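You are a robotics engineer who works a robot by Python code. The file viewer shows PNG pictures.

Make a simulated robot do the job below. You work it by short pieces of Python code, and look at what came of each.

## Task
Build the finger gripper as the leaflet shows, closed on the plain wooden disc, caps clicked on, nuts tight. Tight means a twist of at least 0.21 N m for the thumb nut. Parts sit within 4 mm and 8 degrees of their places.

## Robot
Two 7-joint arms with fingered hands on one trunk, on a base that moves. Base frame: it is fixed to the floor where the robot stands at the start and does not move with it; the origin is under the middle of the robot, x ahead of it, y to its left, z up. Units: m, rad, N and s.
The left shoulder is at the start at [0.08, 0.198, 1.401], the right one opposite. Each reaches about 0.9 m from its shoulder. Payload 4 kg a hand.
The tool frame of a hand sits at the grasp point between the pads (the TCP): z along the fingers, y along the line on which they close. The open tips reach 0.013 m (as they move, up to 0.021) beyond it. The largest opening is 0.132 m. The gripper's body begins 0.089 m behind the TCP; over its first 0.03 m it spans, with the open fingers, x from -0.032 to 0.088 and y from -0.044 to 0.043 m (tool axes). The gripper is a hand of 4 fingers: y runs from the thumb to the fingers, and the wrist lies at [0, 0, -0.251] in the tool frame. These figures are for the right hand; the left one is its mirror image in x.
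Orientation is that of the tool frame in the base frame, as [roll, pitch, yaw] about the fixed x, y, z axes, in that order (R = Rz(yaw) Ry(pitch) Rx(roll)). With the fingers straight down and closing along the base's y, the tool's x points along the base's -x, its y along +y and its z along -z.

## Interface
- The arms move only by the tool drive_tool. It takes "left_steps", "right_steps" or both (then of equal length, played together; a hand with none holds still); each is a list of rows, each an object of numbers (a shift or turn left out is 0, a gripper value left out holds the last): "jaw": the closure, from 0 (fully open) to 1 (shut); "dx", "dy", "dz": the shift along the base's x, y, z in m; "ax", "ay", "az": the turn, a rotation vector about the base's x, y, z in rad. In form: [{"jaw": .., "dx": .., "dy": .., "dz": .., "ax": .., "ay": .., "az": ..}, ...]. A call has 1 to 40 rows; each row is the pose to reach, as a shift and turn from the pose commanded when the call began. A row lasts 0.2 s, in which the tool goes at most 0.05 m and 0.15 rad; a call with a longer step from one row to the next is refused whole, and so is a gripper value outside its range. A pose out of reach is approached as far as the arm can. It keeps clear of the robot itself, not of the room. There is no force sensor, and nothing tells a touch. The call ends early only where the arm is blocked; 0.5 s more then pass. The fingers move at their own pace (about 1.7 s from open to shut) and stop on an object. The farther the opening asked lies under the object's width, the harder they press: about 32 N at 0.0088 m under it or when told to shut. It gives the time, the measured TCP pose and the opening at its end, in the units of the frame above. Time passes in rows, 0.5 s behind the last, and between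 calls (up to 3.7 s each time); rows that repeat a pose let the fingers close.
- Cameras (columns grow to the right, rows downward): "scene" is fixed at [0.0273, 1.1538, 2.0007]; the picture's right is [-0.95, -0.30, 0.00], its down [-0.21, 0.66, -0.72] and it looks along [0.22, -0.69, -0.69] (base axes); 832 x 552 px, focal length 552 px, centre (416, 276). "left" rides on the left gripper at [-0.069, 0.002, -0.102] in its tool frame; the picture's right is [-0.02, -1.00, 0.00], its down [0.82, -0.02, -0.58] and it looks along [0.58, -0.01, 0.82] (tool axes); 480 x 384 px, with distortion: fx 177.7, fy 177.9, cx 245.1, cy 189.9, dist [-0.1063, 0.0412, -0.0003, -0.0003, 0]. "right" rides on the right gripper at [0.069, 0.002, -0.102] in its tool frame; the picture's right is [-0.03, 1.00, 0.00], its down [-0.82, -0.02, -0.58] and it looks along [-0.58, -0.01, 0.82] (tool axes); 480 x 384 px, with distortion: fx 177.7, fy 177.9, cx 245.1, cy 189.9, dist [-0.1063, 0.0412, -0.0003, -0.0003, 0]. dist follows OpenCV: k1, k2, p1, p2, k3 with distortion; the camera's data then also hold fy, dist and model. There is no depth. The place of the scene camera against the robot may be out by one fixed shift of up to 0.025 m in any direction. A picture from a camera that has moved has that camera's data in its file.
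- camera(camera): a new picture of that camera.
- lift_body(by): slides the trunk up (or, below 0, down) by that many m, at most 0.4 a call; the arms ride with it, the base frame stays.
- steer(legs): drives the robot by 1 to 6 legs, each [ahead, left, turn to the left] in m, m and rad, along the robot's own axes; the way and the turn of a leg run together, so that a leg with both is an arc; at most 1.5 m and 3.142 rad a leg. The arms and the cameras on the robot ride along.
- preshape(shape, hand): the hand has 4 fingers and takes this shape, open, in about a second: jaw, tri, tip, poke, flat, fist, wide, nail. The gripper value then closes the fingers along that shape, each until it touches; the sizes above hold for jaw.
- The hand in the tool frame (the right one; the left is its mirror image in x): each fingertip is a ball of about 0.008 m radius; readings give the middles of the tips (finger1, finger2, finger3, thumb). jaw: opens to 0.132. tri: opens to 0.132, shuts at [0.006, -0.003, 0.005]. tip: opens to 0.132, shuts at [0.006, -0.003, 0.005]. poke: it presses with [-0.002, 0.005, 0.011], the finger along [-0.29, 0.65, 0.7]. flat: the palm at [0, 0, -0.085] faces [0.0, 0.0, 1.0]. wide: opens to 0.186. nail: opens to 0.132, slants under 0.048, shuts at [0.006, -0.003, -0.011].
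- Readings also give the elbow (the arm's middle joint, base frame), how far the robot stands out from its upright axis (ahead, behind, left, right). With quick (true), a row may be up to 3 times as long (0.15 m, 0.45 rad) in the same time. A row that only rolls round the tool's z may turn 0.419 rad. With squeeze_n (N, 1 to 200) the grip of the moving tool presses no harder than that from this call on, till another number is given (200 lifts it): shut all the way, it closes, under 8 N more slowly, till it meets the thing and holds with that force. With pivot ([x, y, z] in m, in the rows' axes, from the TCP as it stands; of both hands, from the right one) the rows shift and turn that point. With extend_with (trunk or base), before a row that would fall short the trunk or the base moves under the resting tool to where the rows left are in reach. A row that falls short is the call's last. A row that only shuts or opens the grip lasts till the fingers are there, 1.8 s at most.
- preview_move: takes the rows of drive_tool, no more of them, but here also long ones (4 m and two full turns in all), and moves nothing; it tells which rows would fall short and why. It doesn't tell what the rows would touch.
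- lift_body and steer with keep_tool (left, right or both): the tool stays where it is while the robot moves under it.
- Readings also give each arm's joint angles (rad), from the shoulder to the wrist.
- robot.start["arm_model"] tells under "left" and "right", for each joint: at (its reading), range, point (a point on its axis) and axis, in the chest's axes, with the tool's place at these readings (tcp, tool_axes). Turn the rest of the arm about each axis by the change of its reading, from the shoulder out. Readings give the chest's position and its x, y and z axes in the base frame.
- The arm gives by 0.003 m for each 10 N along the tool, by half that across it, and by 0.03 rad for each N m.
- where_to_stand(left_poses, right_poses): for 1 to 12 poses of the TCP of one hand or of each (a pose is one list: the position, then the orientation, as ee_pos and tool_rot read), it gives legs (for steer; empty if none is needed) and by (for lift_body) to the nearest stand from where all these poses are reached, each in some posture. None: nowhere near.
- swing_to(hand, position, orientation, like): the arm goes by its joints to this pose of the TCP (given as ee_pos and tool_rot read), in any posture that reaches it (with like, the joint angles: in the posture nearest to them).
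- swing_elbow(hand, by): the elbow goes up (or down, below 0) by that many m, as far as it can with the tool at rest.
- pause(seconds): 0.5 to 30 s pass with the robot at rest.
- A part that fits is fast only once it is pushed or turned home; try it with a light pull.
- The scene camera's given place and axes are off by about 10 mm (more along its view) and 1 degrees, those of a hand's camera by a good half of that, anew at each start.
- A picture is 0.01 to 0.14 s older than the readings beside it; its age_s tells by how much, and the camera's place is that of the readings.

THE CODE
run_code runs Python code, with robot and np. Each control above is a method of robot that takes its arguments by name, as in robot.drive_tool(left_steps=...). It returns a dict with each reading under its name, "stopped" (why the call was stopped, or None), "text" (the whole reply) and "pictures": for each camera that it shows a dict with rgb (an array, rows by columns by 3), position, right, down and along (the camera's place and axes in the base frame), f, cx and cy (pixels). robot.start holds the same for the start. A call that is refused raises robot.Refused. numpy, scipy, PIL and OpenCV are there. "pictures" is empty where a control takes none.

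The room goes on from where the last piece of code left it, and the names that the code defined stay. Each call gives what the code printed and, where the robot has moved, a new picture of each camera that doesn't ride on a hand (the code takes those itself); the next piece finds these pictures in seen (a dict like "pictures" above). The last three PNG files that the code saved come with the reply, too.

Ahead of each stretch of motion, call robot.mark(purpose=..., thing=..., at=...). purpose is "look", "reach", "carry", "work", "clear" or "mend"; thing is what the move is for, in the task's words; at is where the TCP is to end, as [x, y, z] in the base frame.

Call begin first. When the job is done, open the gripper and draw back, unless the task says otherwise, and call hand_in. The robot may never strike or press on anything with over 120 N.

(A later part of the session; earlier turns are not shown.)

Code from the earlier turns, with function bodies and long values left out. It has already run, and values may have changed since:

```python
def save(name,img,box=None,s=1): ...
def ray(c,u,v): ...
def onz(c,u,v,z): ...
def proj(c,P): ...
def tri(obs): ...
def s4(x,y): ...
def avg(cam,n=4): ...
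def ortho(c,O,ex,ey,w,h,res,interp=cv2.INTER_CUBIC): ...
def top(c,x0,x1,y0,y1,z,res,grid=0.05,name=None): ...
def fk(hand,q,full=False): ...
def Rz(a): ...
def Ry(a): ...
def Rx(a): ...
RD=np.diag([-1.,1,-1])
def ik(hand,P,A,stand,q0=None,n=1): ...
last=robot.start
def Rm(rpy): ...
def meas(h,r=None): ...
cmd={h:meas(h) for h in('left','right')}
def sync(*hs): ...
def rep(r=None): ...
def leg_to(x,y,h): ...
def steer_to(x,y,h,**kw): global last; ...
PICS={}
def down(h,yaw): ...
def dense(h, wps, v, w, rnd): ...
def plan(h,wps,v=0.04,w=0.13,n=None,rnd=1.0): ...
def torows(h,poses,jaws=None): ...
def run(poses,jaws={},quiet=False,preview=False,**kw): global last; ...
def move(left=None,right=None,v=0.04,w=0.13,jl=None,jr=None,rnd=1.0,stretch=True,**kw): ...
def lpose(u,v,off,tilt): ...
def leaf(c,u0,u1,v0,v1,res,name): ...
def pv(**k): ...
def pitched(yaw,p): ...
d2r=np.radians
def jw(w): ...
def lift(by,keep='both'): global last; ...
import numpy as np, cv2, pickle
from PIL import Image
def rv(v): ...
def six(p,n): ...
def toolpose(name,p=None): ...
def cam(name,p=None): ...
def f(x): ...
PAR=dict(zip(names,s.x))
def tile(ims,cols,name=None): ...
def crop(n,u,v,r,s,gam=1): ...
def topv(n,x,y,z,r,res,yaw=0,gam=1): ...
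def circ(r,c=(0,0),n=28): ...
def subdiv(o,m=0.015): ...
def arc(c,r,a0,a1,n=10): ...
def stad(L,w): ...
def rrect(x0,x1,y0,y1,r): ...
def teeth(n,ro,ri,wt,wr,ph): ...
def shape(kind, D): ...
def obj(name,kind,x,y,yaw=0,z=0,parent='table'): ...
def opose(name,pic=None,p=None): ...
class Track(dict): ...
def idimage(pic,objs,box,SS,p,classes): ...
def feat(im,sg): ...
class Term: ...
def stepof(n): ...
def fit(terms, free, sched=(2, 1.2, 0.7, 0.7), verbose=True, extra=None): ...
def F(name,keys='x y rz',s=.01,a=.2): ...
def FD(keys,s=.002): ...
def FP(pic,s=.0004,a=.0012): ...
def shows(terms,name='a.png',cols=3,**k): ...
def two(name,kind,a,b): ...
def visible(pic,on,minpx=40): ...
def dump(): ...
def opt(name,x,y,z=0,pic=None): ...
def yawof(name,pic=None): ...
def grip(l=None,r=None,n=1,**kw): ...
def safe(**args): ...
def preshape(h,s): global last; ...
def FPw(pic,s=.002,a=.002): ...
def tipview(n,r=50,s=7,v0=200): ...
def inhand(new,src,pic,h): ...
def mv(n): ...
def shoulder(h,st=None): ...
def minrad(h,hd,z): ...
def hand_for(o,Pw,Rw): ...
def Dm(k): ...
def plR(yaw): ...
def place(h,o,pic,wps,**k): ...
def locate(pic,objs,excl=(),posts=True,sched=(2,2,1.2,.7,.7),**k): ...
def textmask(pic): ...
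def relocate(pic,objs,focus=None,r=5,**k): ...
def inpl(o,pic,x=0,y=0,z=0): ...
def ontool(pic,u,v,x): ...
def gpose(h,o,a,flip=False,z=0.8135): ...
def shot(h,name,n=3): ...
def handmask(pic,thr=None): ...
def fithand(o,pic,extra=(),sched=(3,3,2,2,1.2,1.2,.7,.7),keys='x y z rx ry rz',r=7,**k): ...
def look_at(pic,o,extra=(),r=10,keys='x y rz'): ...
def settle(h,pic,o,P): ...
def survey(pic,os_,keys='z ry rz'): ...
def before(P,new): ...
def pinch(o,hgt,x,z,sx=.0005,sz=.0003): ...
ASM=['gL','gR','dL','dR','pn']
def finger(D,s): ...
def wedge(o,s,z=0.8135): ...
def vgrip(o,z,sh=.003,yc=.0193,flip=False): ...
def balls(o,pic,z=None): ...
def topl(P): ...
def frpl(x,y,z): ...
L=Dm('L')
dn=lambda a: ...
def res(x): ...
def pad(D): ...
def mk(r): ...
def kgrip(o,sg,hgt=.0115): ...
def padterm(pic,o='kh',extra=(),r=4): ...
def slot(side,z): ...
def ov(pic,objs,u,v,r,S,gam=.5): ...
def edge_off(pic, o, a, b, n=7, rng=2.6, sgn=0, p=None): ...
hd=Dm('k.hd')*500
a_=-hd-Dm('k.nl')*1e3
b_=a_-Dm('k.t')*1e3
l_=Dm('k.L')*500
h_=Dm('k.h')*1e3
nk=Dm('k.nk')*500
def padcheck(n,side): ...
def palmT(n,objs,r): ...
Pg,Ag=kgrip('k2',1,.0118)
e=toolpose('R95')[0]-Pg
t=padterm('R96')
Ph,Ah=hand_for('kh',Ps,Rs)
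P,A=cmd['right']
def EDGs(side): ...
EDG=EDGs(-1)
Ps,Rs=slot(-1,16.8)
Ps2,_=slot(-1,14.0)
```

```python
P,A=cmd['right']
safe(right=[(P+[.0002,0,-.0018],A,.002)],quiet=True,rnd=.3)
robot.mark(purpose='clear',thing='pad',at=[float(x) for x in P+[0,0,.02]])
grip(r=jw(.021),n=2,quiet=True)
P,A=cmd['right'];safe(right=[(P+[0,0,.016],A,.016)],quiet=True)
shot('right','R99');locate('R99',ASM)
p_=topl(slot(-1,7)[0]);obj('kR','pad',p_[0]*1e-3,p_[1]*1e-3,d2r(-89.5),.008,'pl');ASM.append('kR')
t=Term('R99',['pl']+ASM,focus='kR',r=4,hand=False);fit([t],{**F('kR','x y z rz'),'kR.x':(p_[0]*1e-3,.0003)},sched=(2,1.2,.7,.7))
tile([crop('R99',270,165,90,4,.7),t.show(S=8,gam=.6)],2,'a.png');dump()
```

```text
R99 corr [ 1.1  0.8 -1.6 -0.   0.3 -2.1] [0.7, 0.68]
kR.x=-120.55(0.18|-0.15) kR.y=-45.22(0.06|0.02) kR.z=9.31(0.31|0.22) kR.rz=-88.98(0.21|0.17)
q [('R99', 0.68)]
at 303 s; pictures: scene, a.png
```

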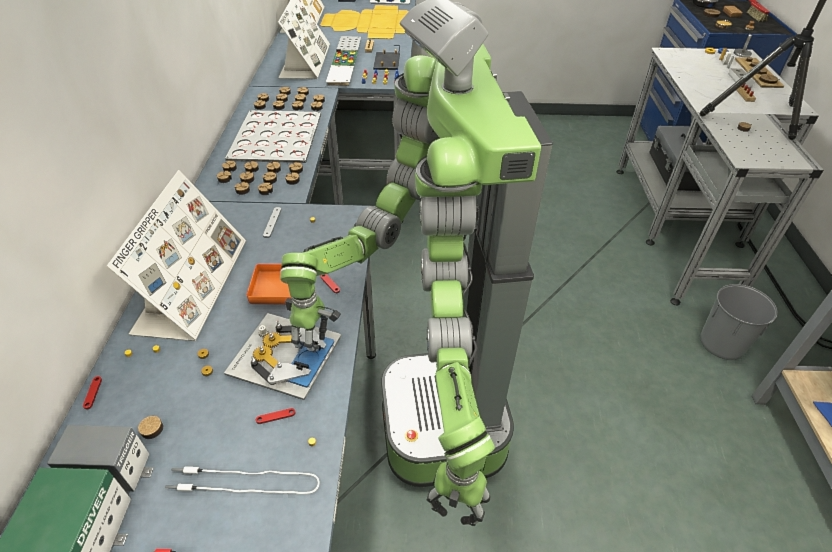

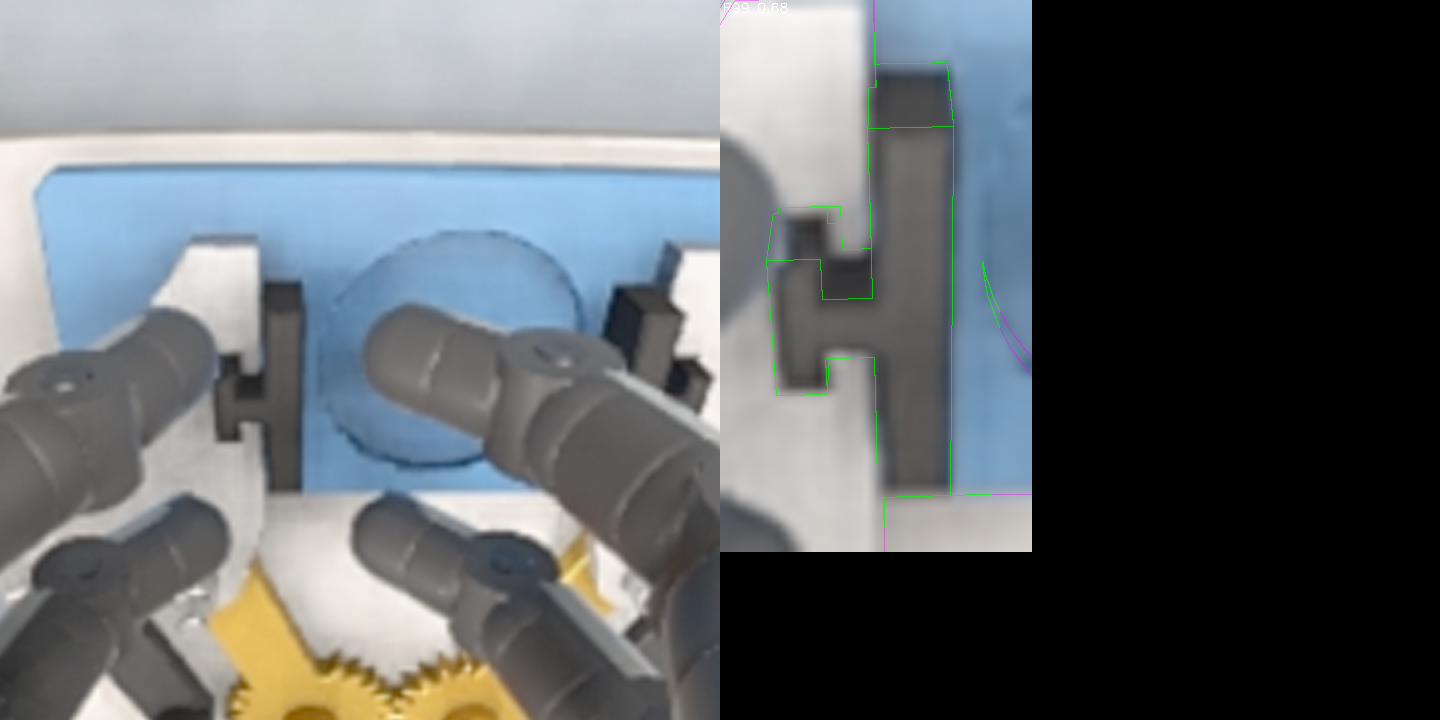

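```python
PAR['kR.z']=.008
shot('left','L100');shot('scene','S100',n=5)
Image.fromarray((255*(cv2.resize(PICS['L100']['rgb'],None,fx=3,fy=3,interpolation=cv2.INTER_CUBIC)/255)**.7).astype(np.uint8)).save('a.png')
c=cam('S100')
Image.fromarray(top(c,.3,1.2,.2,.95,.83,.00075)).save('b.png')
```

```text
at 303 s; pictures: a.png, b.png
```

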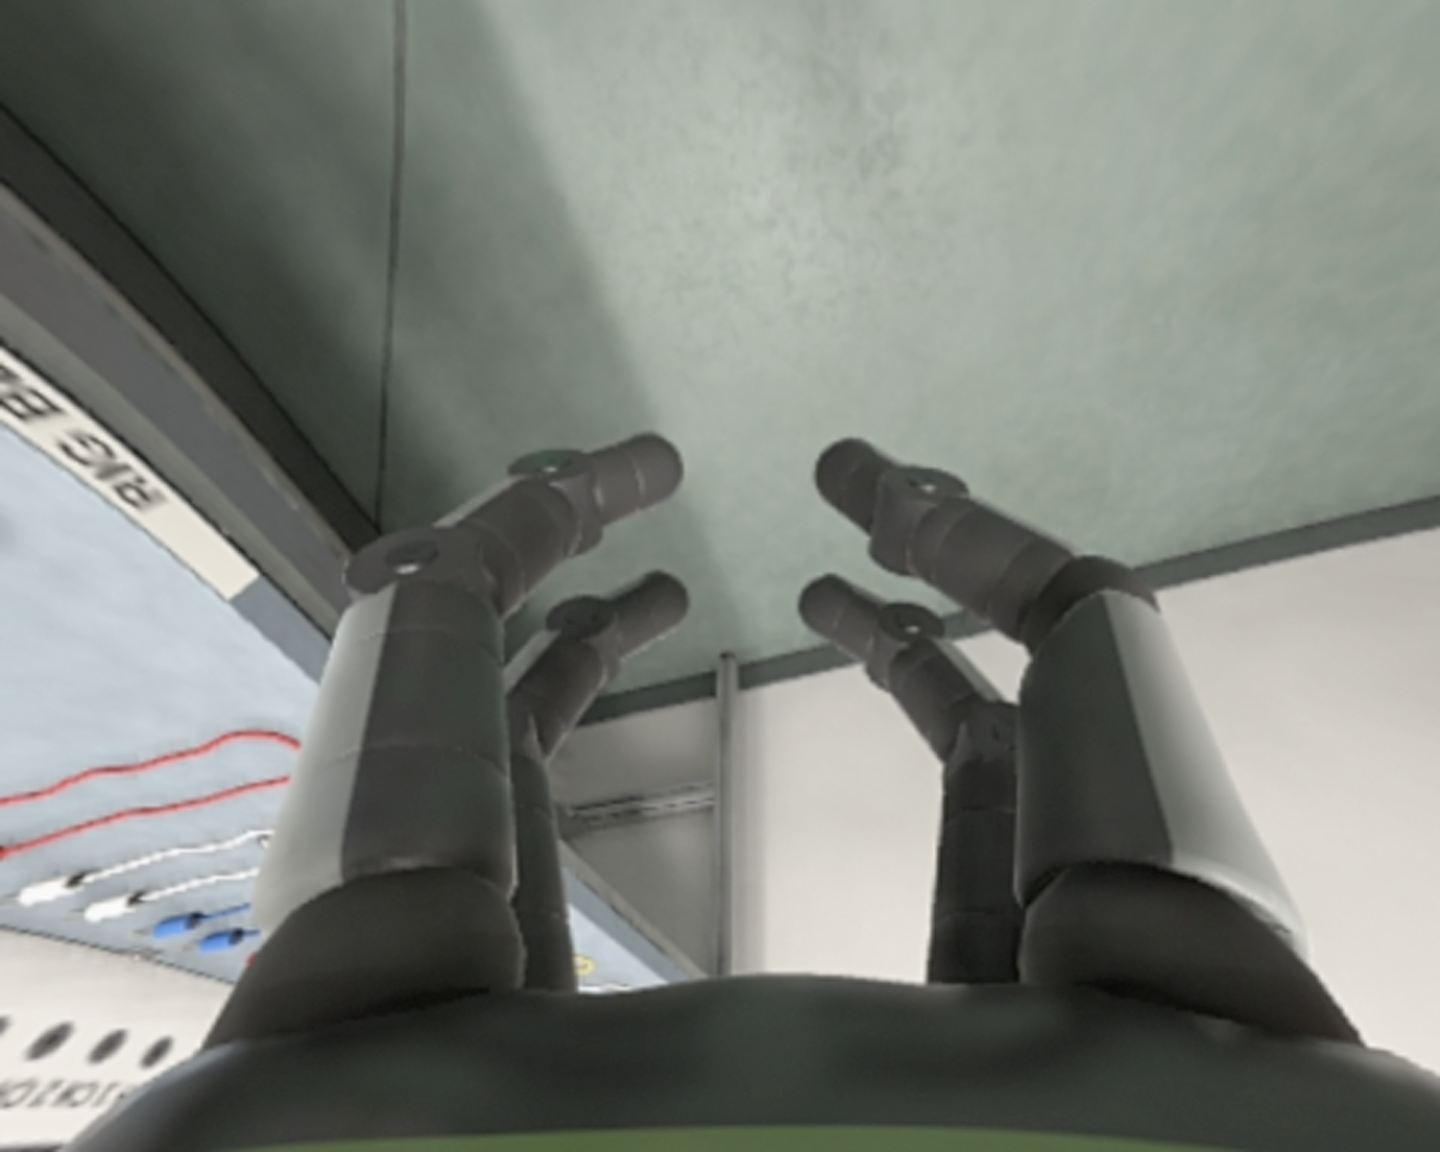

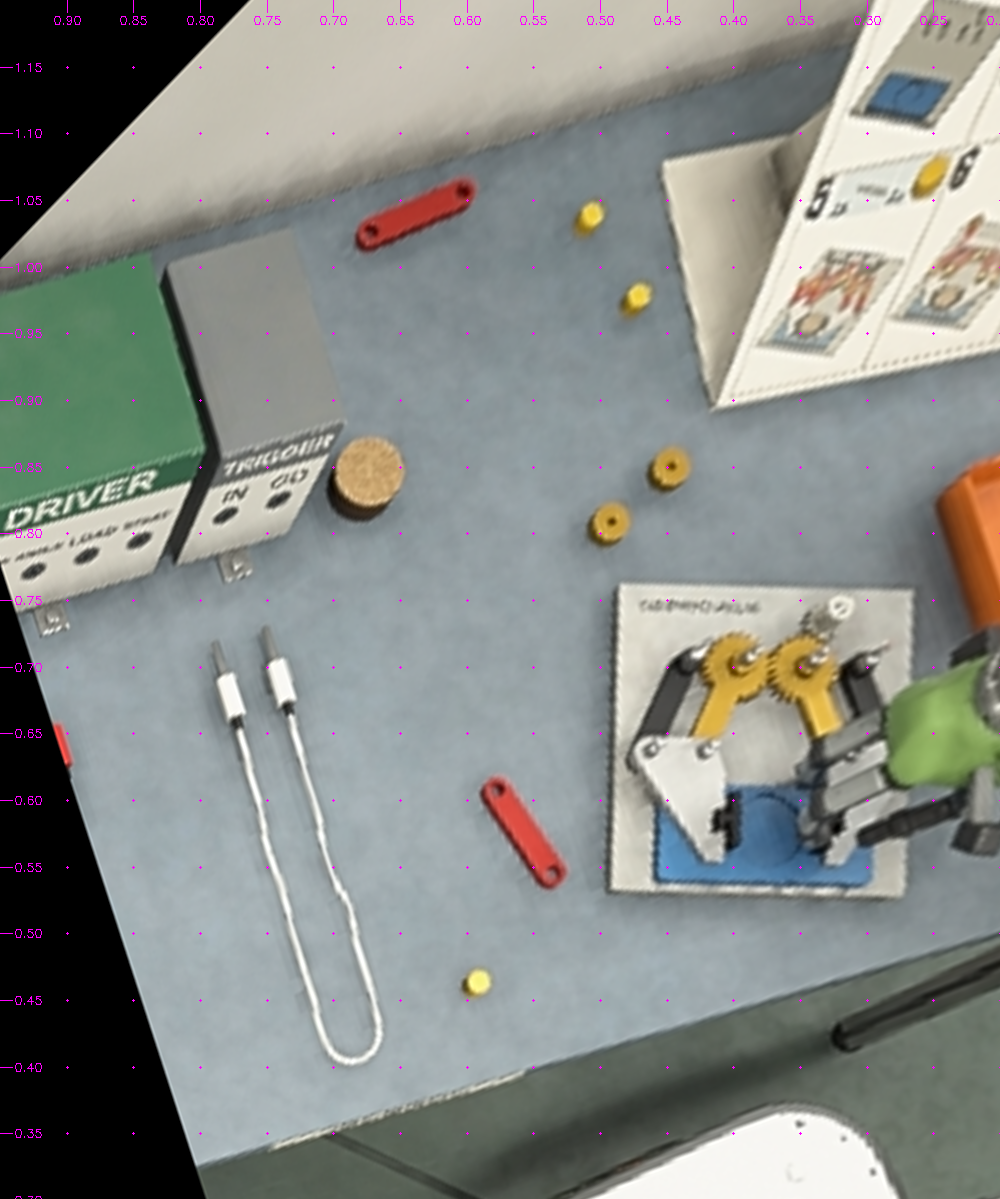

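```python
ND=(.269,.609,-.40);dl=lambda a:down('left',d2r(a))
Pd=opt('disc0',0,0,0);print(Pd)
Pb=before([Pd[0]-.01,Pd[1]-.035,.95],ND);psb=-75+np.degrees(.445+.40);print(Pb,psb)
robot.mark(purpose='reach',thing='wooden disc',at=[float(Pd[0]),float(Pd[1]),.84])
P,A=cmd['right']
WR=[(P+[.005,-.01,.035],A,.03),([.72,.2,.92],dn(-10)),([.85,.0,.93],dn(-35)),([.86,-.28,.93],dn(-65))]
WL=[([.36,.68,.94],dl(-70)),(Pb,dl(psb))]
safe(right=WR,left=WL,v=.048,rnd=1.5,jl=jw(.056))
steer_to(*ND)
shot('left','L101');shot('scene','S101')
Image.fromarray(cv2.resize(PICS['L101']['rgb'],None,fx=2,fy=2,interpolation=cv2.INTER_CUBIC)).save('a.png')
```

```text
[0.8397 0.6768 0.8202]
[0.622  0.4543 0.95  ] -26.585066311445438
t 308.0 stopped None base [0.2743, 0.0132, 0.445] chest z 1.2871
  left [0.6247 0.4537 0.9501] rot [-3.141, -0.004, 2.673] w 0.0556 err mm [ 2.7 -0.6  0.1] deg [ 0.07  0.22 -0.26] q [0.119, -0.232, 1.564, 0.627, 1.035, -2.567, 1.574]
  right [ 0.859  -0.2817  0.9297] rot [3.138, 0.003, 2.006] w 0.0213 err mm [-1.  -1.7 -0.3] deg [-0.07 -0.26 -0.06] q [0.785, -0.031, 1.129, 0.944, 1.934, 2.766, 1.162]
t 311.7 stopped None base [0.2668, 0.6069, -0.382] chest z 1.2881
  left [0.8273 0.645  0.95  ] rot [-3.141, -0.004, 1.838] w 0.0556 err mm [0. 0. 0.] deg [0. 0. 0.] q [0.119, -0.23, 1.562, 0.625, 1.035, -2.567, 1.573]
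  right [ 0.4396 -0.0241  0.9289] rot [3.138, 0.001, 1.17] w 0.0213 err mm [0. 0. 0.] deg [0. 0. 0.] q [0.785, -0.03, 1.129, 0.944, 1.934, 2.766, 1.162]
at 312 s; pictures: scene, a.png
```

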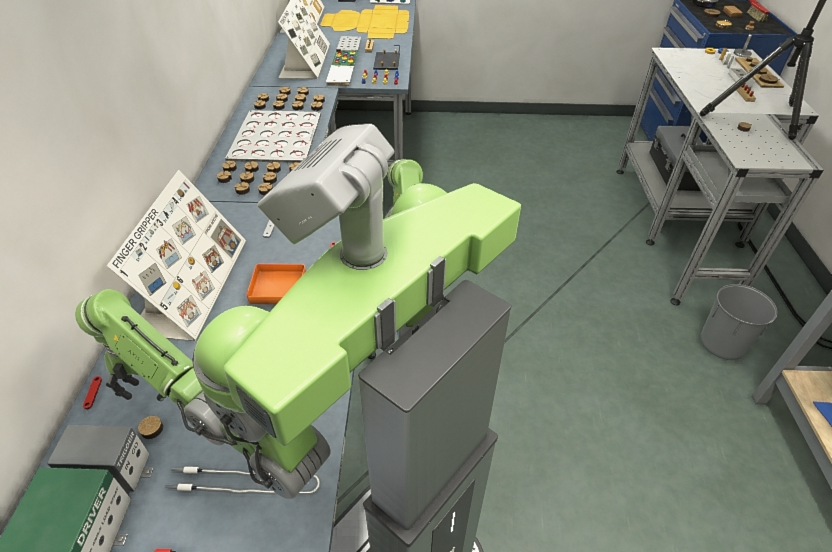

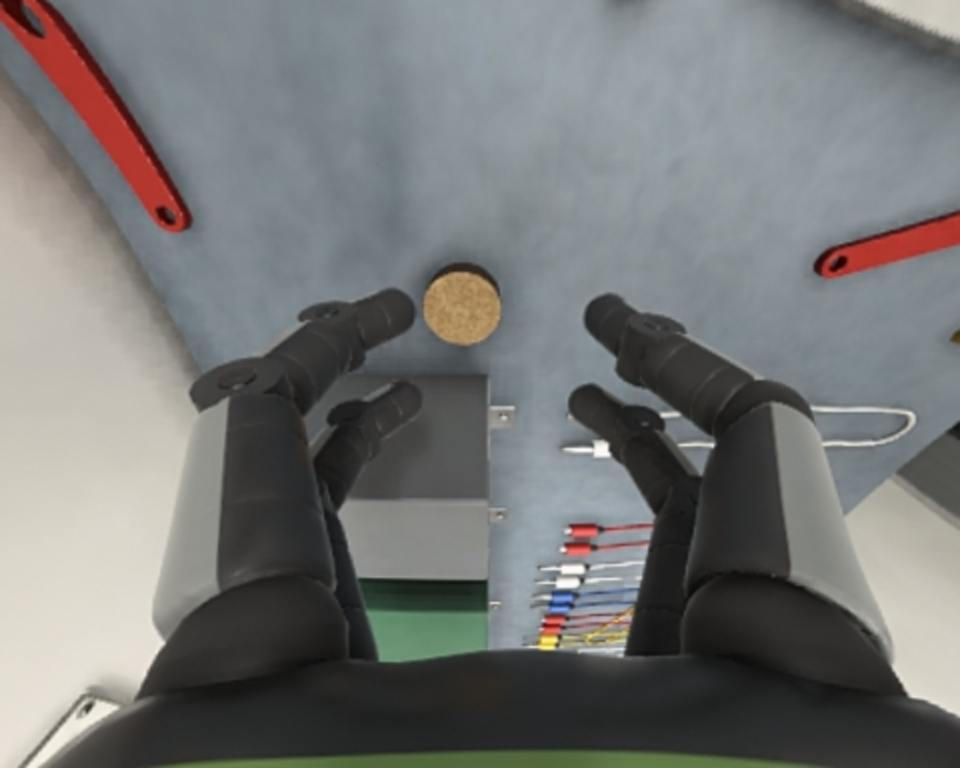

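```python
t=look_at('L101','disc0',keys='x y');c=cam('L101')
Bx=[onz(c,u/2,375/2,.8202) for u in(350,488)];print('box foot',np.round(Bx,3),'dist',np.cross((Bx[1]-Bx[0])[:2]/np.linalg.norm((Bx[1]-Bx[0])[:2]),(opt('disc0',0,0)-Bx[0])[:2]))
for z in(.9,.91,.92,.93): print(z,np.round(onz(c,488/2,498/2,z),3))
h1=onz(c,167/2,215/2,.8278);h2=onz(c,35/2,20/2,.8278);print(h1,h2)
obj('rA0','red',h1[0],h1[1],np.arctan2(*(h2-h1)[1::-1]));tA=Term('L101','rA0',r=8);fit([tA],F('rA0'),sched=(3,2,1.2,.7))
WLn=[onz(c,u/2,v/2,.8202) for u,v in((10,82),(100,208),(190,362))];print(np.round(WLn,3))
d=(WLn[2]-WLn[0]);d/=np.linalg.norm(d);nw=np.array([-d[1],d[0],0]);print(nw,[(opt('rA0',x,0)-WLn[1])@nw for x in(0,L/2,L)])
tile([t.show(S=6),tA.show(S=4)],2,'a.png')
```

```text
disc0 [839.4 677.2] yaw 0.0 dz 0.2 q 0.88
box foot [[0.911 0.766 0.82 ]
 [0.804 0.734 0.82 ]] dist 0.0647680765431748
0.9 [0.79  0.781 0.9  ]
0.91 [0.794 0.768 0.91 ]
0.92 [0.798 0.755 0.92 ]
0.93 [0.802 0.741 0.93 ]
[1.0277 0.6714 0.8278] [1.0545 0.6025 0.8278]
rA0.x=1028.57(0.17|0.28) rA0.y=671.68(0.17|0.02) rA0.rz=-66.94(0.17|-0.16)
q [('L101', 0.83)]
[[1.084 0.632 0.82 ]
 [1.072 0.682 0.82 ]
 [1.041 0.791 0.82 ]]
[-0.9655 -0.2603  0.    ] [np.float64(0.04453525201269555), np.float64(0.03931791406758587), np.float64(0.03410057612247597)]
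at 312 s; pictures: a.png
```

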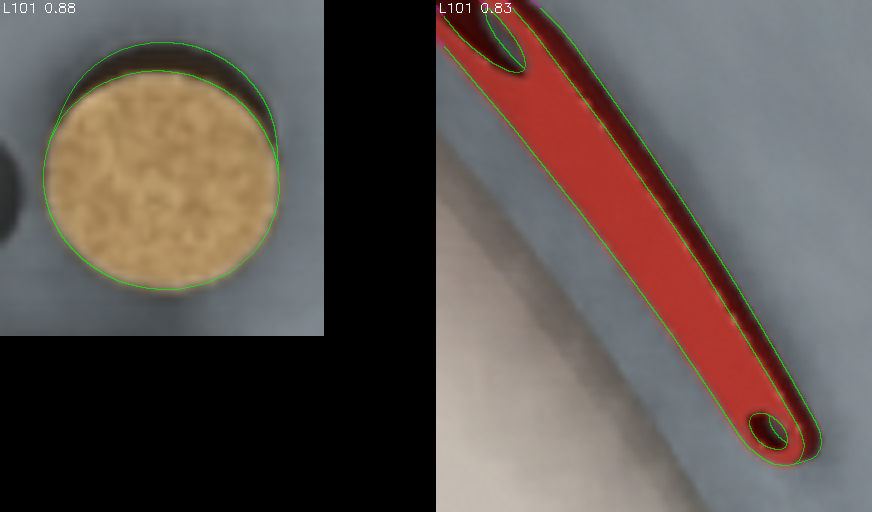

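```python
Pg=opt('disc0',0,0,.0205);Ag=dl(-74)
safe(left=[(Pg+[0,0,.035],Ag,.035),(Pg,Ag,.014)],rnd=1,quiet=True)
shot('left','L102');t=Term('L102','disc0',r=5,dil=3);fit([t],{'L102.x':(0,.003),'L102.y':(0,.003),'L102.z':(-.001,.001)},verbose=0)
e=toolpose('L102')[0]-Pg;print(e*1e3);assert np.linalg.norm(e[:2])<.003
run({'left':[(cmd['left'][0]-e*[1,1,0],Ag)]*4},{'left':[1.]*4},squeeze_n=10,quiet=True)
print(last['left_width'],last['left_fingertips'])
shot('left','L103');inhand('dk','disc0','L102','left');PAR['dk.rx']=PAR['dk.ry']=0
t=Term('L103','dk',r=5,dil=3);fit([t],{**F('dk','x y'),'dk.z':.0007});tile([crop('L103',250,185,60,6,.7),t.show(S=6)],2,'a.png')
```

```text
[ 1.4922  1.6864 -0.2141]
0.0349 [[-0.0181, 0.026, 0.0051], [0.0186, 0.0269, 0.0051], [0.0176, -0.0249, 0.0051], [-0.018, -0.0249, 0.0053]]
dk.x=-0.87(0.10|-0.13) dk.y=0.56(0.11|0.21) dk.z=-20.24(0.21|-0.13)
q [('L103', 0.67)]
at 315 s; pictures: scene, a.png
```

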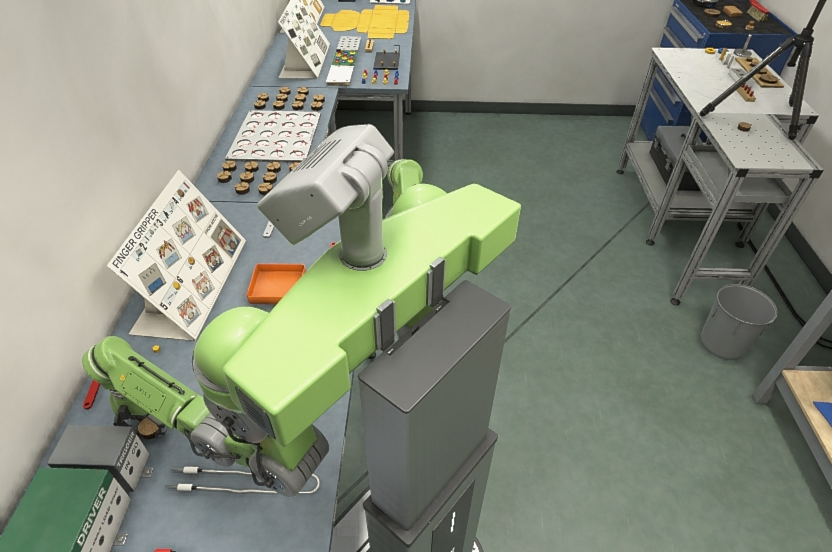

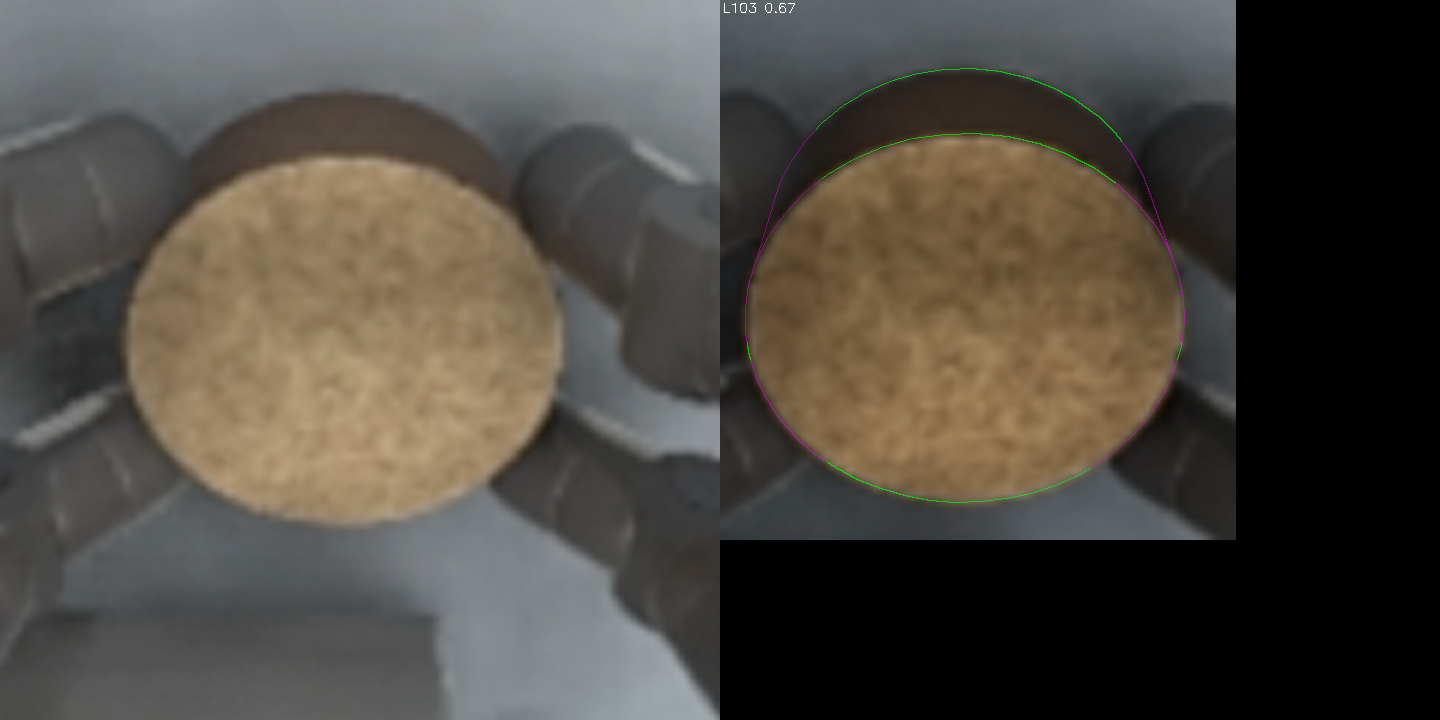

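```python
rx_=Dm('rec.x')*1e3
Rw=plR(d2r(-90))@Rz(PAR['dk.rz']);Ph,Ah=hand_for('dk',frpl(rx_,0,28),Rw);Pe,_=hand_for('dk',frpl(rx_,0,4),Rw);print(Ph,np.degrees(np.arctan2(*(Ah@RD)[1::-1,0])))
robot.mark(purpose='carry',thing='wooden disc',at=[float(x) for x in Pe])
P,A=cmd['left']
safe(left=[(P+[0,-.004,.025],A,.018),([.815,.62,.90],dl(-77),.04),([.74,.51,.912],dl(-82)),([.62,.41,.91],Ah),(Ph+[0,0,.01],Ah,.03),(Ph,Ah,.015)],v=.048,rnd=1.2)
shot('left','L104');T=locate('L104',ASM+['dk'])
t=Term('L104',['pl']+ASM+['dk'],focus='dk',r=4,dil=3);fit([t],{**F('dk','x y'),'dk.z':.0005},sched=(1.5,.7,.7));print(inpl('dk','L104'))
tile([crop('L104',250,170,130,4,.8)],1,'a.png')
```

```text
[0.5716 0.3803 0.8792] -91.40209543051216
t 317.6 stopped None base [0.2668, 0.607, -0.382] chest z 1.2852
  left [0.5713 0.3809 0.8788] rot [-3.14, -0.002, 1.549] w 0.0342 err mm [-0.3  0.6 -0.4] deg [0.12 0.09 0.15] q [-0.785, -0.367, 1.456, 0.757, 0.869, -2.342, 2.023]
  right [ 0.4397 -0.0223  0.9294] rot [3.138, 0.003, 1.17] w 0.0213 err mm [0.1 1.8 0.5] deg [-0.11  0.04  0.  ] q [0.784, -0.037, 1.159, 0.922, 1.934, 2.766, 1.164]
L104 corr [ 1.2  1.5 -0.8 -1.3  4.3 -2.5] [0.59, 0.4]
dk.x=-0.98(0.12|0.00) dk.y=0.02(0.13|-0.05) dk.z=-20.05(0.27|-0.03)
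q [('L104', 0.58)]
(array([-121.63,    2.28,   27.  ]), array([ -0.06,   0.33, -15.87]))
at 318 s; pictures: scene, a.png
```

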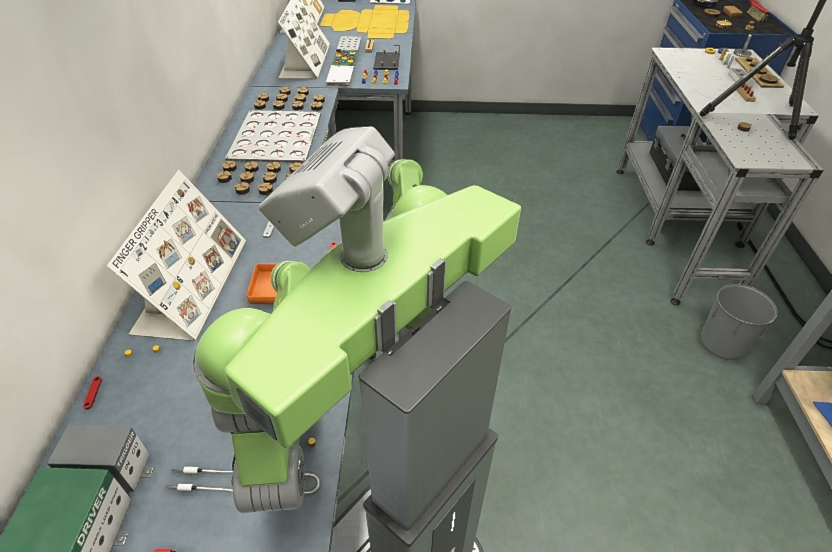

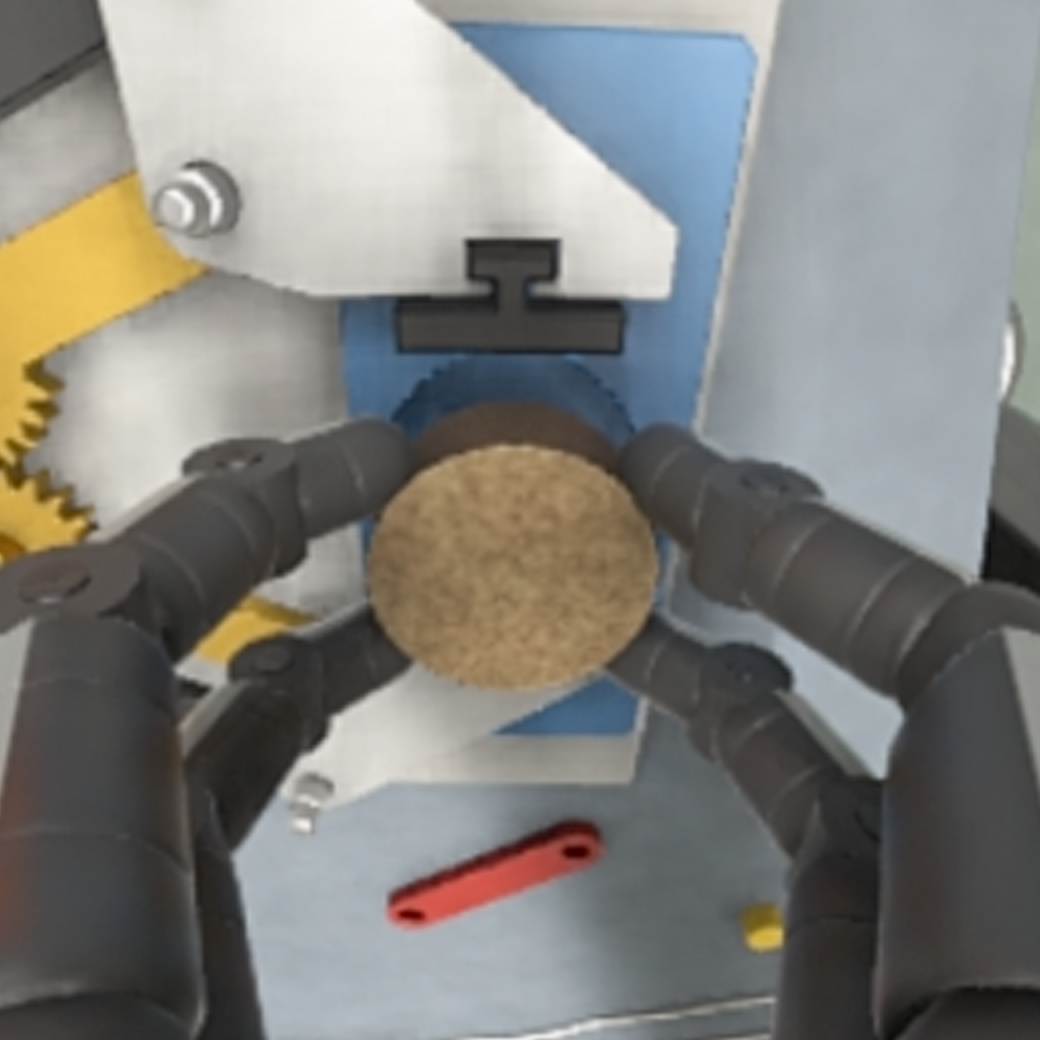

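```python
place('left','dk','L104',[(frpl(rx_,0,22),Rw,.005),(frpl(rx_,0,10),Rw,.007),(frpl(rx_,0,5),Rw,.004)],quiet=True,rnd=.6)
shot('left','L105');T=locate('L105',ASM+['dk'])
t=Term('L105',['pl']+ASM+['dk'],focus='dk',r=4,dil=3);fit([t],{**F('dk','x y'),'dk.z':.0005},sched=(1.5,.7,.7));print(inpl('dk','L105'))
tile([crop('L105',250,175,70,6,.7),t.show(S=6)],2,'a.png')
```

```text
L105 corr [ 2.2  0.9  0.  -3.3  1.6 -0.6] [0.58, 0.31]
dk.x=-0.51(0.12|0.06) dk.y=0.02(0.13|-0.03) dk.z=-19.04(0.19|0.05)
q [('L105', 0.81)]
(array([-121.63,   -1.05,    6.57]), array([ -0.12,   0.15, -15.88]))
at 319 s; pictures: scene, a.png
```

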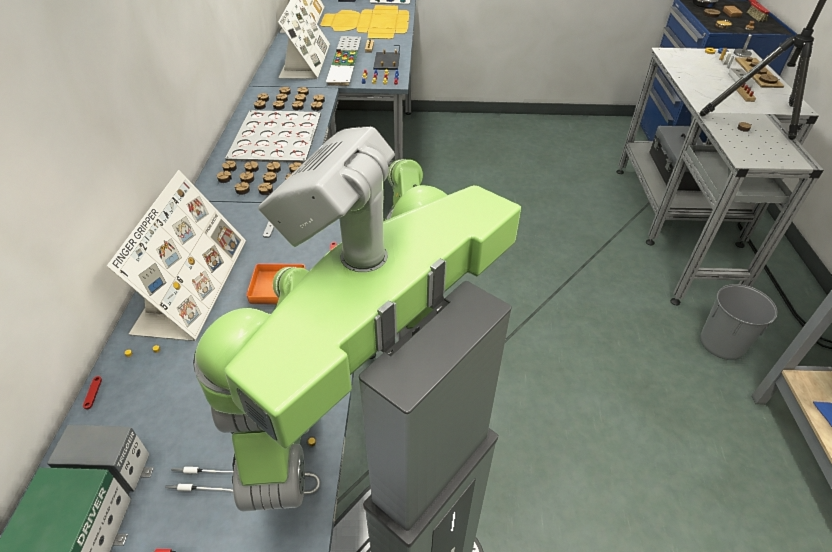

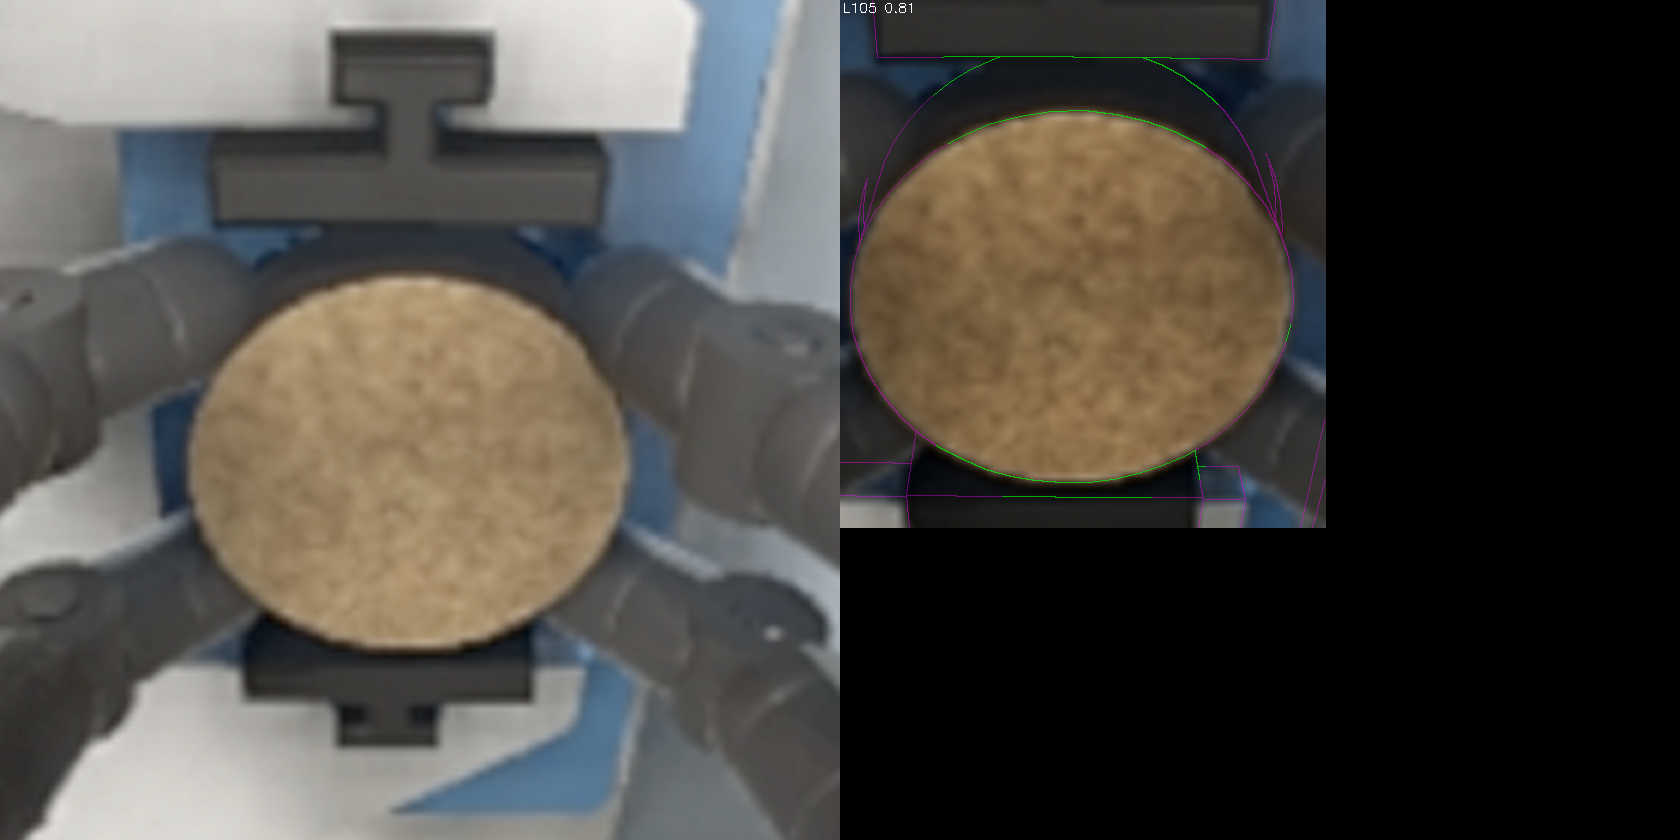

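```python
P,A=cmd['left']
safe(left=[(P+[0,.0008,-.001],A,.002)],quiet=True,rnd=.3)
robot.mark(purpose='clear',thing='wooden disc',at=[float(x) for x in P+[0,0,.05]])
grip(l=jw(.056),n=2,quiet=True)
P,A=cmd['left'];safe(left=[(P+[0,0,.025],A,.02),(P+[.03,.015,.065],A,.035)],quiet=True)
preshape('left','nail')
shot('left','L106')
obj('disc','disc',rx_*1e-3,0,0,.005,'pl');ASM.append('disc')
T=locate('L106',ASM)
t=Term('L106',['pl']+ASM,focus=['gL','dL','gR','dR','fL','fR','disc','kL','kR'],r=3,dil=3);fit([t],{**F('gL','rz'),**F('dL','rz'),**F('gR','rz'),**F('dR','rz'),**F('fL','x y rz'),**F('fR','x y rz'),**F('disc','x y z'),**F('kL','x y z rz'),**F('kR','x y z rz')},sched=(1.5,1.2,.7,.7))
tile([t.show(S=4)],1,'a.png')
```

```text
None 0.1262 [[-0.0182, 0.0727, 0.0043], [0.018, 0.0739, 0.0053], [0.0177, -0.073, 0.005], [-0.0193, -0.074, 0.0062]]
L106 corr [ 2.   1.5 -0.4 -1.9  0.8  0.6] [0.69, 0.62]
gL.rz=156.66(0.35|-0.04) dL.rz=156.39(0.62|-0.03) gR.rz=203.06(0.29|0.00) dR.rz=203.08(0.20|0.02) fL.x=-68.58(0.33|-0.01) fL.y=53.50(0.46|0.01) fL.rz=89.81(0.59|-0.01) fR.x=-69.00(0.17|0.05) fR.y=-53.79(0.22|-0.02) fR.rz=-89.10(0.24|-0.01) disc.x=-121.63(0.34|-0.03) disc.y=-0.39(0.28|0.06) disc.z=4.69(0.84|-0.11) kL.x=-120.15(0.59|0.02) kL.y=43.47(0.97|-0.07) kL.z=9.36(1.86|0.13) kL.rz=90.33(1.92|-0.09) kR.x=-120.52(0.47|-0.06) kR.y=-44.71(0.32|0.07) kR.z=8.53(1.80|-0.79) kR.rz=-89.21(1.10|-0.03)
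q [('L106', 0.75)]
at 323 s; pictures: scene, a.png
```

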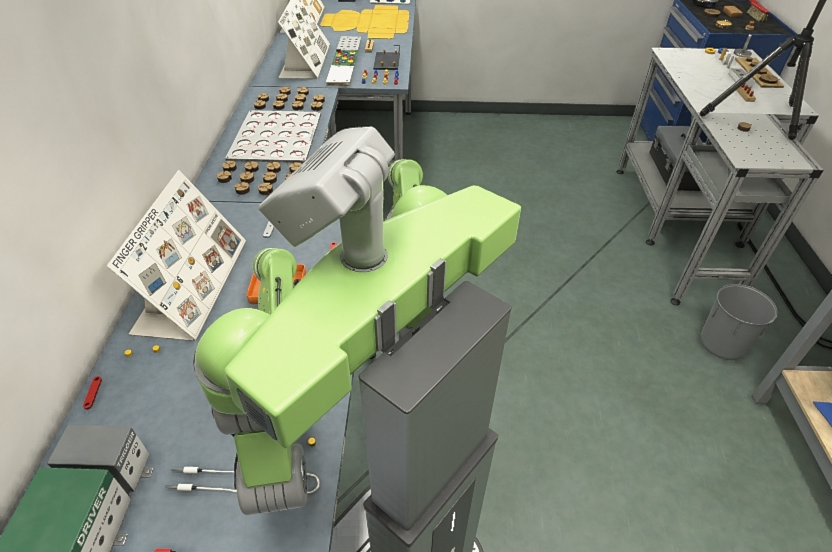

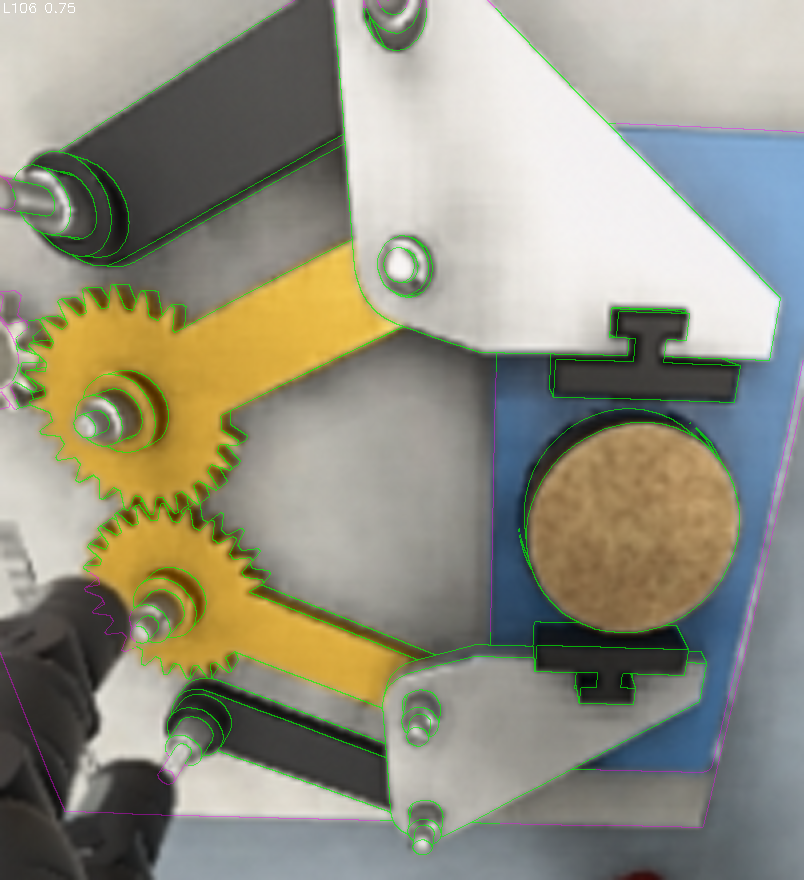

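```python
PAR['kL.z']=PAR['kR.z']=.008;dump()
def dragpose():
    Q=opt('rA0',.0266,0);Pq=Q+nw*(.0905-(Q-WLn[1])@nw);Pq[2]=.8352;return Pq
Pq=dragpose();Aq=down('left',np.arctan2(nw[1],nw[0])+np.pi/2);print(Pq,np.degrees(np.arctan2(nw[1],nw[0])+np.pi/2))
robot.mark(purpose='reach',thing='red link',at=[float(Pq[0]),float(Pq[1]),.817])
safe(left=[([.76,.52,.92],dl(-83)),([.92,.61,.90],Aq),(Pq+nw*.012+[0,0,.03],Aq,.03)],v=.048,rnd=1.3,jl=jw(.128))
shot('left','L107');t=look_at('L107','rA0',r=8)
tile([cv2.resize(PICS['L107']['rgb'],None,fx=2,fy=2,interpolation=cv2.INTER_CUBIC),t.show(S=4)],2,'a.png');print(last['left_fingertips'])
```

```text
[0.991  0.6343 0.8352] -74.912988501039
t 326.9 stopped None base [0.2668, 0.607, -0.382] chest z 1.2847
  left [0.9787 0.6295 0.8654] rot [3.138, 0.0, 1.836] w 0.1285 err mm [-0.8 -1.7  0.2] deg [ 0.05 -0.2   0.11] q [0.161, 0.63, 0.641, 0.367, 0.661, -2.0, 1.154]
  right [ 0.4397 -0.0219  0.9297] rot [3.138, 0.003, 1.17] w 0.0213 err mm [0.1 2.2 0.8] deg [-0.11  0.04  0.  ] q [0.785, -0.04, 1.161, 0.922, 1.934, 2.768, 1.161]
rA0 [1028.8  671.9] yaw -66.8 dz 0.2 q 0.81
[[-0.0184, 0.0724, 0.0053], [0.018, 0.0715, 0.0046], [0.0187, -0.0717, 0.0049], [-0.0195, -0.0718, 0.0053]]
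at 327 s; pictures: scene, a.png
```

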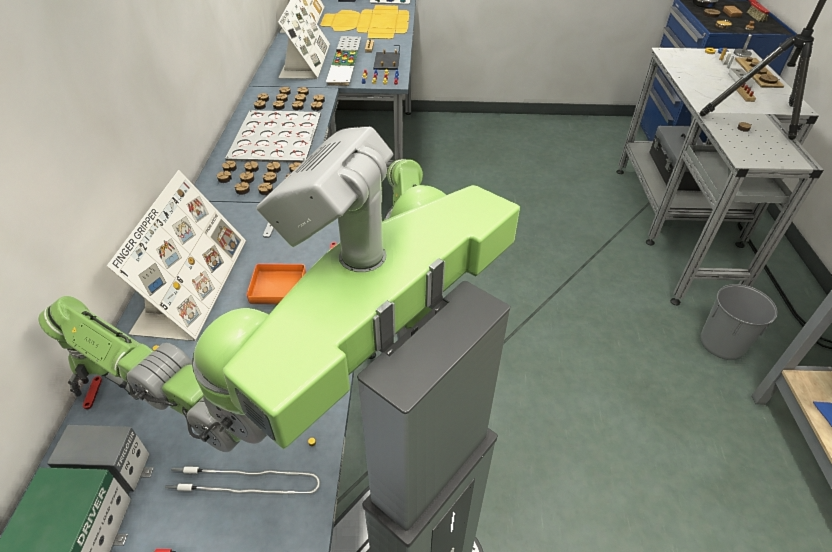

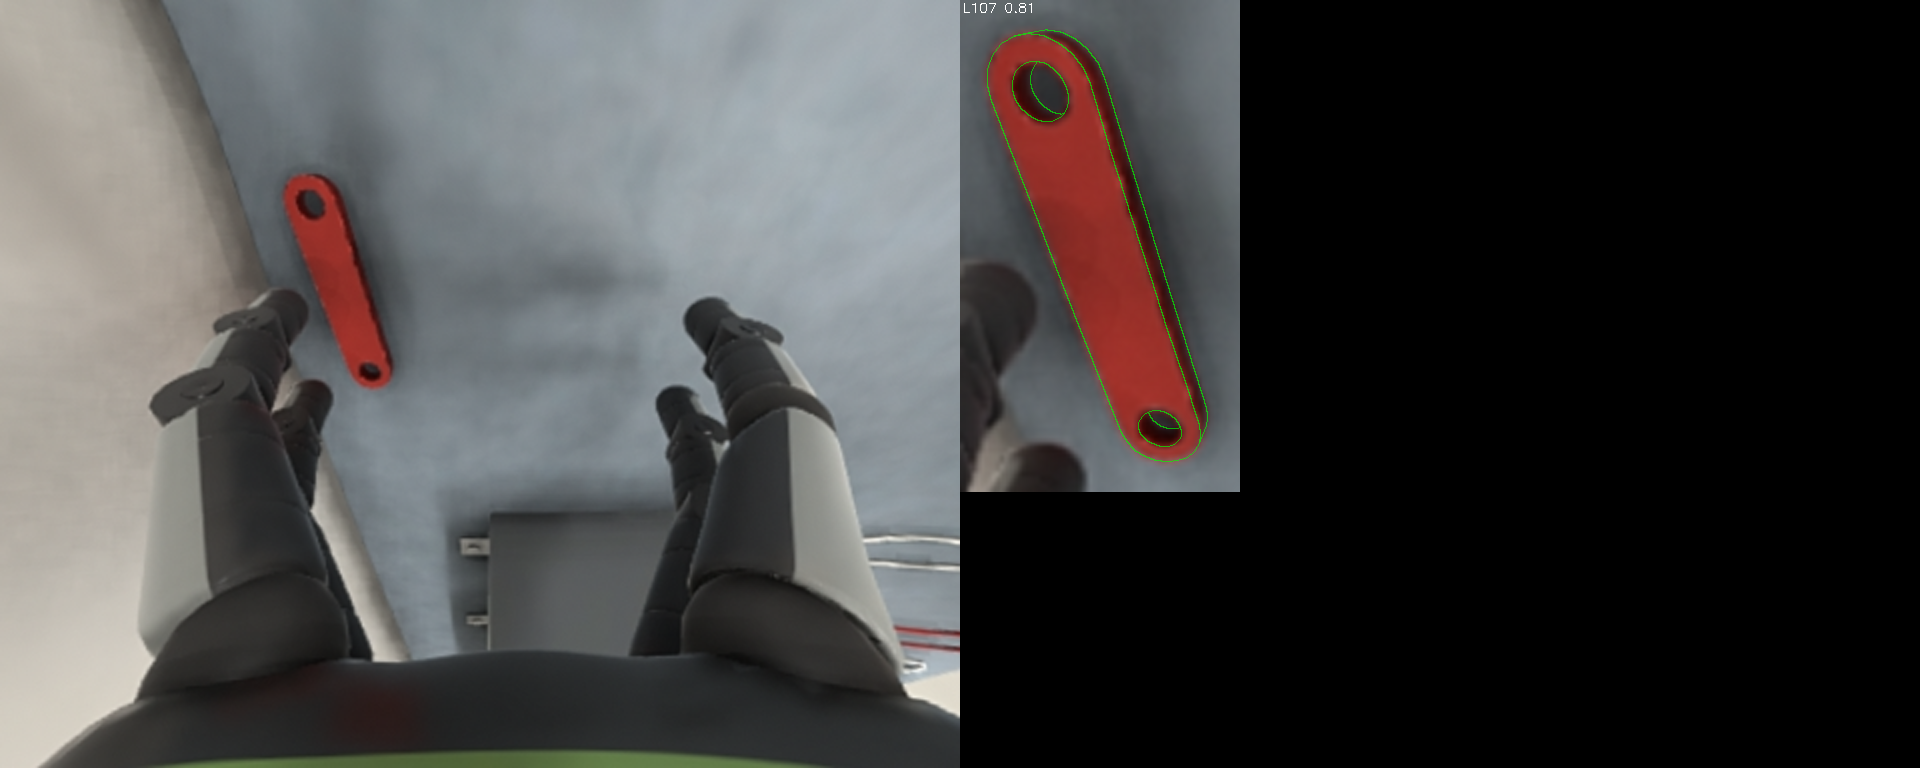

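```python
c=cam('L107');WLn=[onz(c,u/2,v/2,.8202) for u,v in((180,60),(248,225),(400,640))];d=(WLn[2]-WLn[0]);d/=np.linalg.norm(d);nw=np.array([-d[1],d[0],0])
print(np.round(WLn,3),nw,[(opt('rA0',x,0)-WLn[1])@nw for x in(0,L/2,L)],ontool('L107',124,160,-.026),ontool('L107',100,195,-.028))
Pq=dragpose();Aq=down('left',np.arctan2(nw[1],nw[0])+np.pi/2)
t_,R_=opose('rA0');bl=[np.round((R_.T@(Pq+Aq@np.array(x)-t_))*1e3,1) for x in last['left_fingertips']];print(bl)
```

```text
[[1.102 0.573 0.82 ]
 [1.086 0.62  0.82 ]
 [0.965 1.055 0.82 ]] [-0.9621 -0.2729  0.    ] [np.float64(0.04111443317536864), np.float64(0.03625927909661466), np.float64(0.03140412501786046)] [-0.026   0.0684 -0.0171] [-0.028   0.0576 -0.051 ]
[array([47.4, 17. ,  9.7]), array([11.2, 20.8, 10.4]), array([  -8. , -121.1,   10.1]), array([  29.9, -126.1,    9.7])]
at 327 s; pictures: none, as the robot has not moved
```

```python
Pq=dragpose()-nw*.0035
def tipup(w): return float(np.clip(.0113-.74*(w-.048),-.005,.0113))
safe(left=[(Pq+[0,0,.018],Aq,.012),(Pq,Aq,.008)],rnd=.5,quiet=True)
ws=[.118,.106,.094,.082,.071,.064,.057,.050,.042,.033]
ps=[(np.r_[(Pq+nw*min(k+1,3)*.002)[:2],.8202+.008+.002-tipup(w)],Aq) for k,w in enumerate(ws)]
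run({'left':ps},{'left':[jw(w) for w in ws]},squeeze_n=5,quiet=True)
shot('left','L108');print(last['left_width'],last['left_fingertips'],last['left_ee_pos'])
P,A=toolpose('L108');Ah=A@RD;q=P+Ah@np.array([-.0266,.006,0]);PAR['rA0.x'],PAR['rA0.y']=q[:2];PAR['rA0.rz']=np.arctan2(Ah[1,0],Ah[0,0])
t=look_at('L108','rA0',r=10);inhand('rh','rA0','L108','left');print(six(PAR,'rh')*[1e3,1e3,1e3,57.3,57.3,57.3])
tile([crop('L108',250,160,100,4,.8),t.show(S=4)],2,'a.png')
```

```text
0.0323 [[-0.0179, 0.0223, -0.0123], [0.0181, 0.022, -0.0127], [0.0185, -0.0219, -0.012], [-0.0183, -0.0248, -0.0105]] [0.9877, 0.6318, 0.8199]
rA0 [984.2 658.5] yaw -73.8 dz -0.4 q 0.69
[-26.6298   3.8712   0.6525  -0.1496  -0.1133   0.515 ]
at 334 s; pictures: scene, a.png
```

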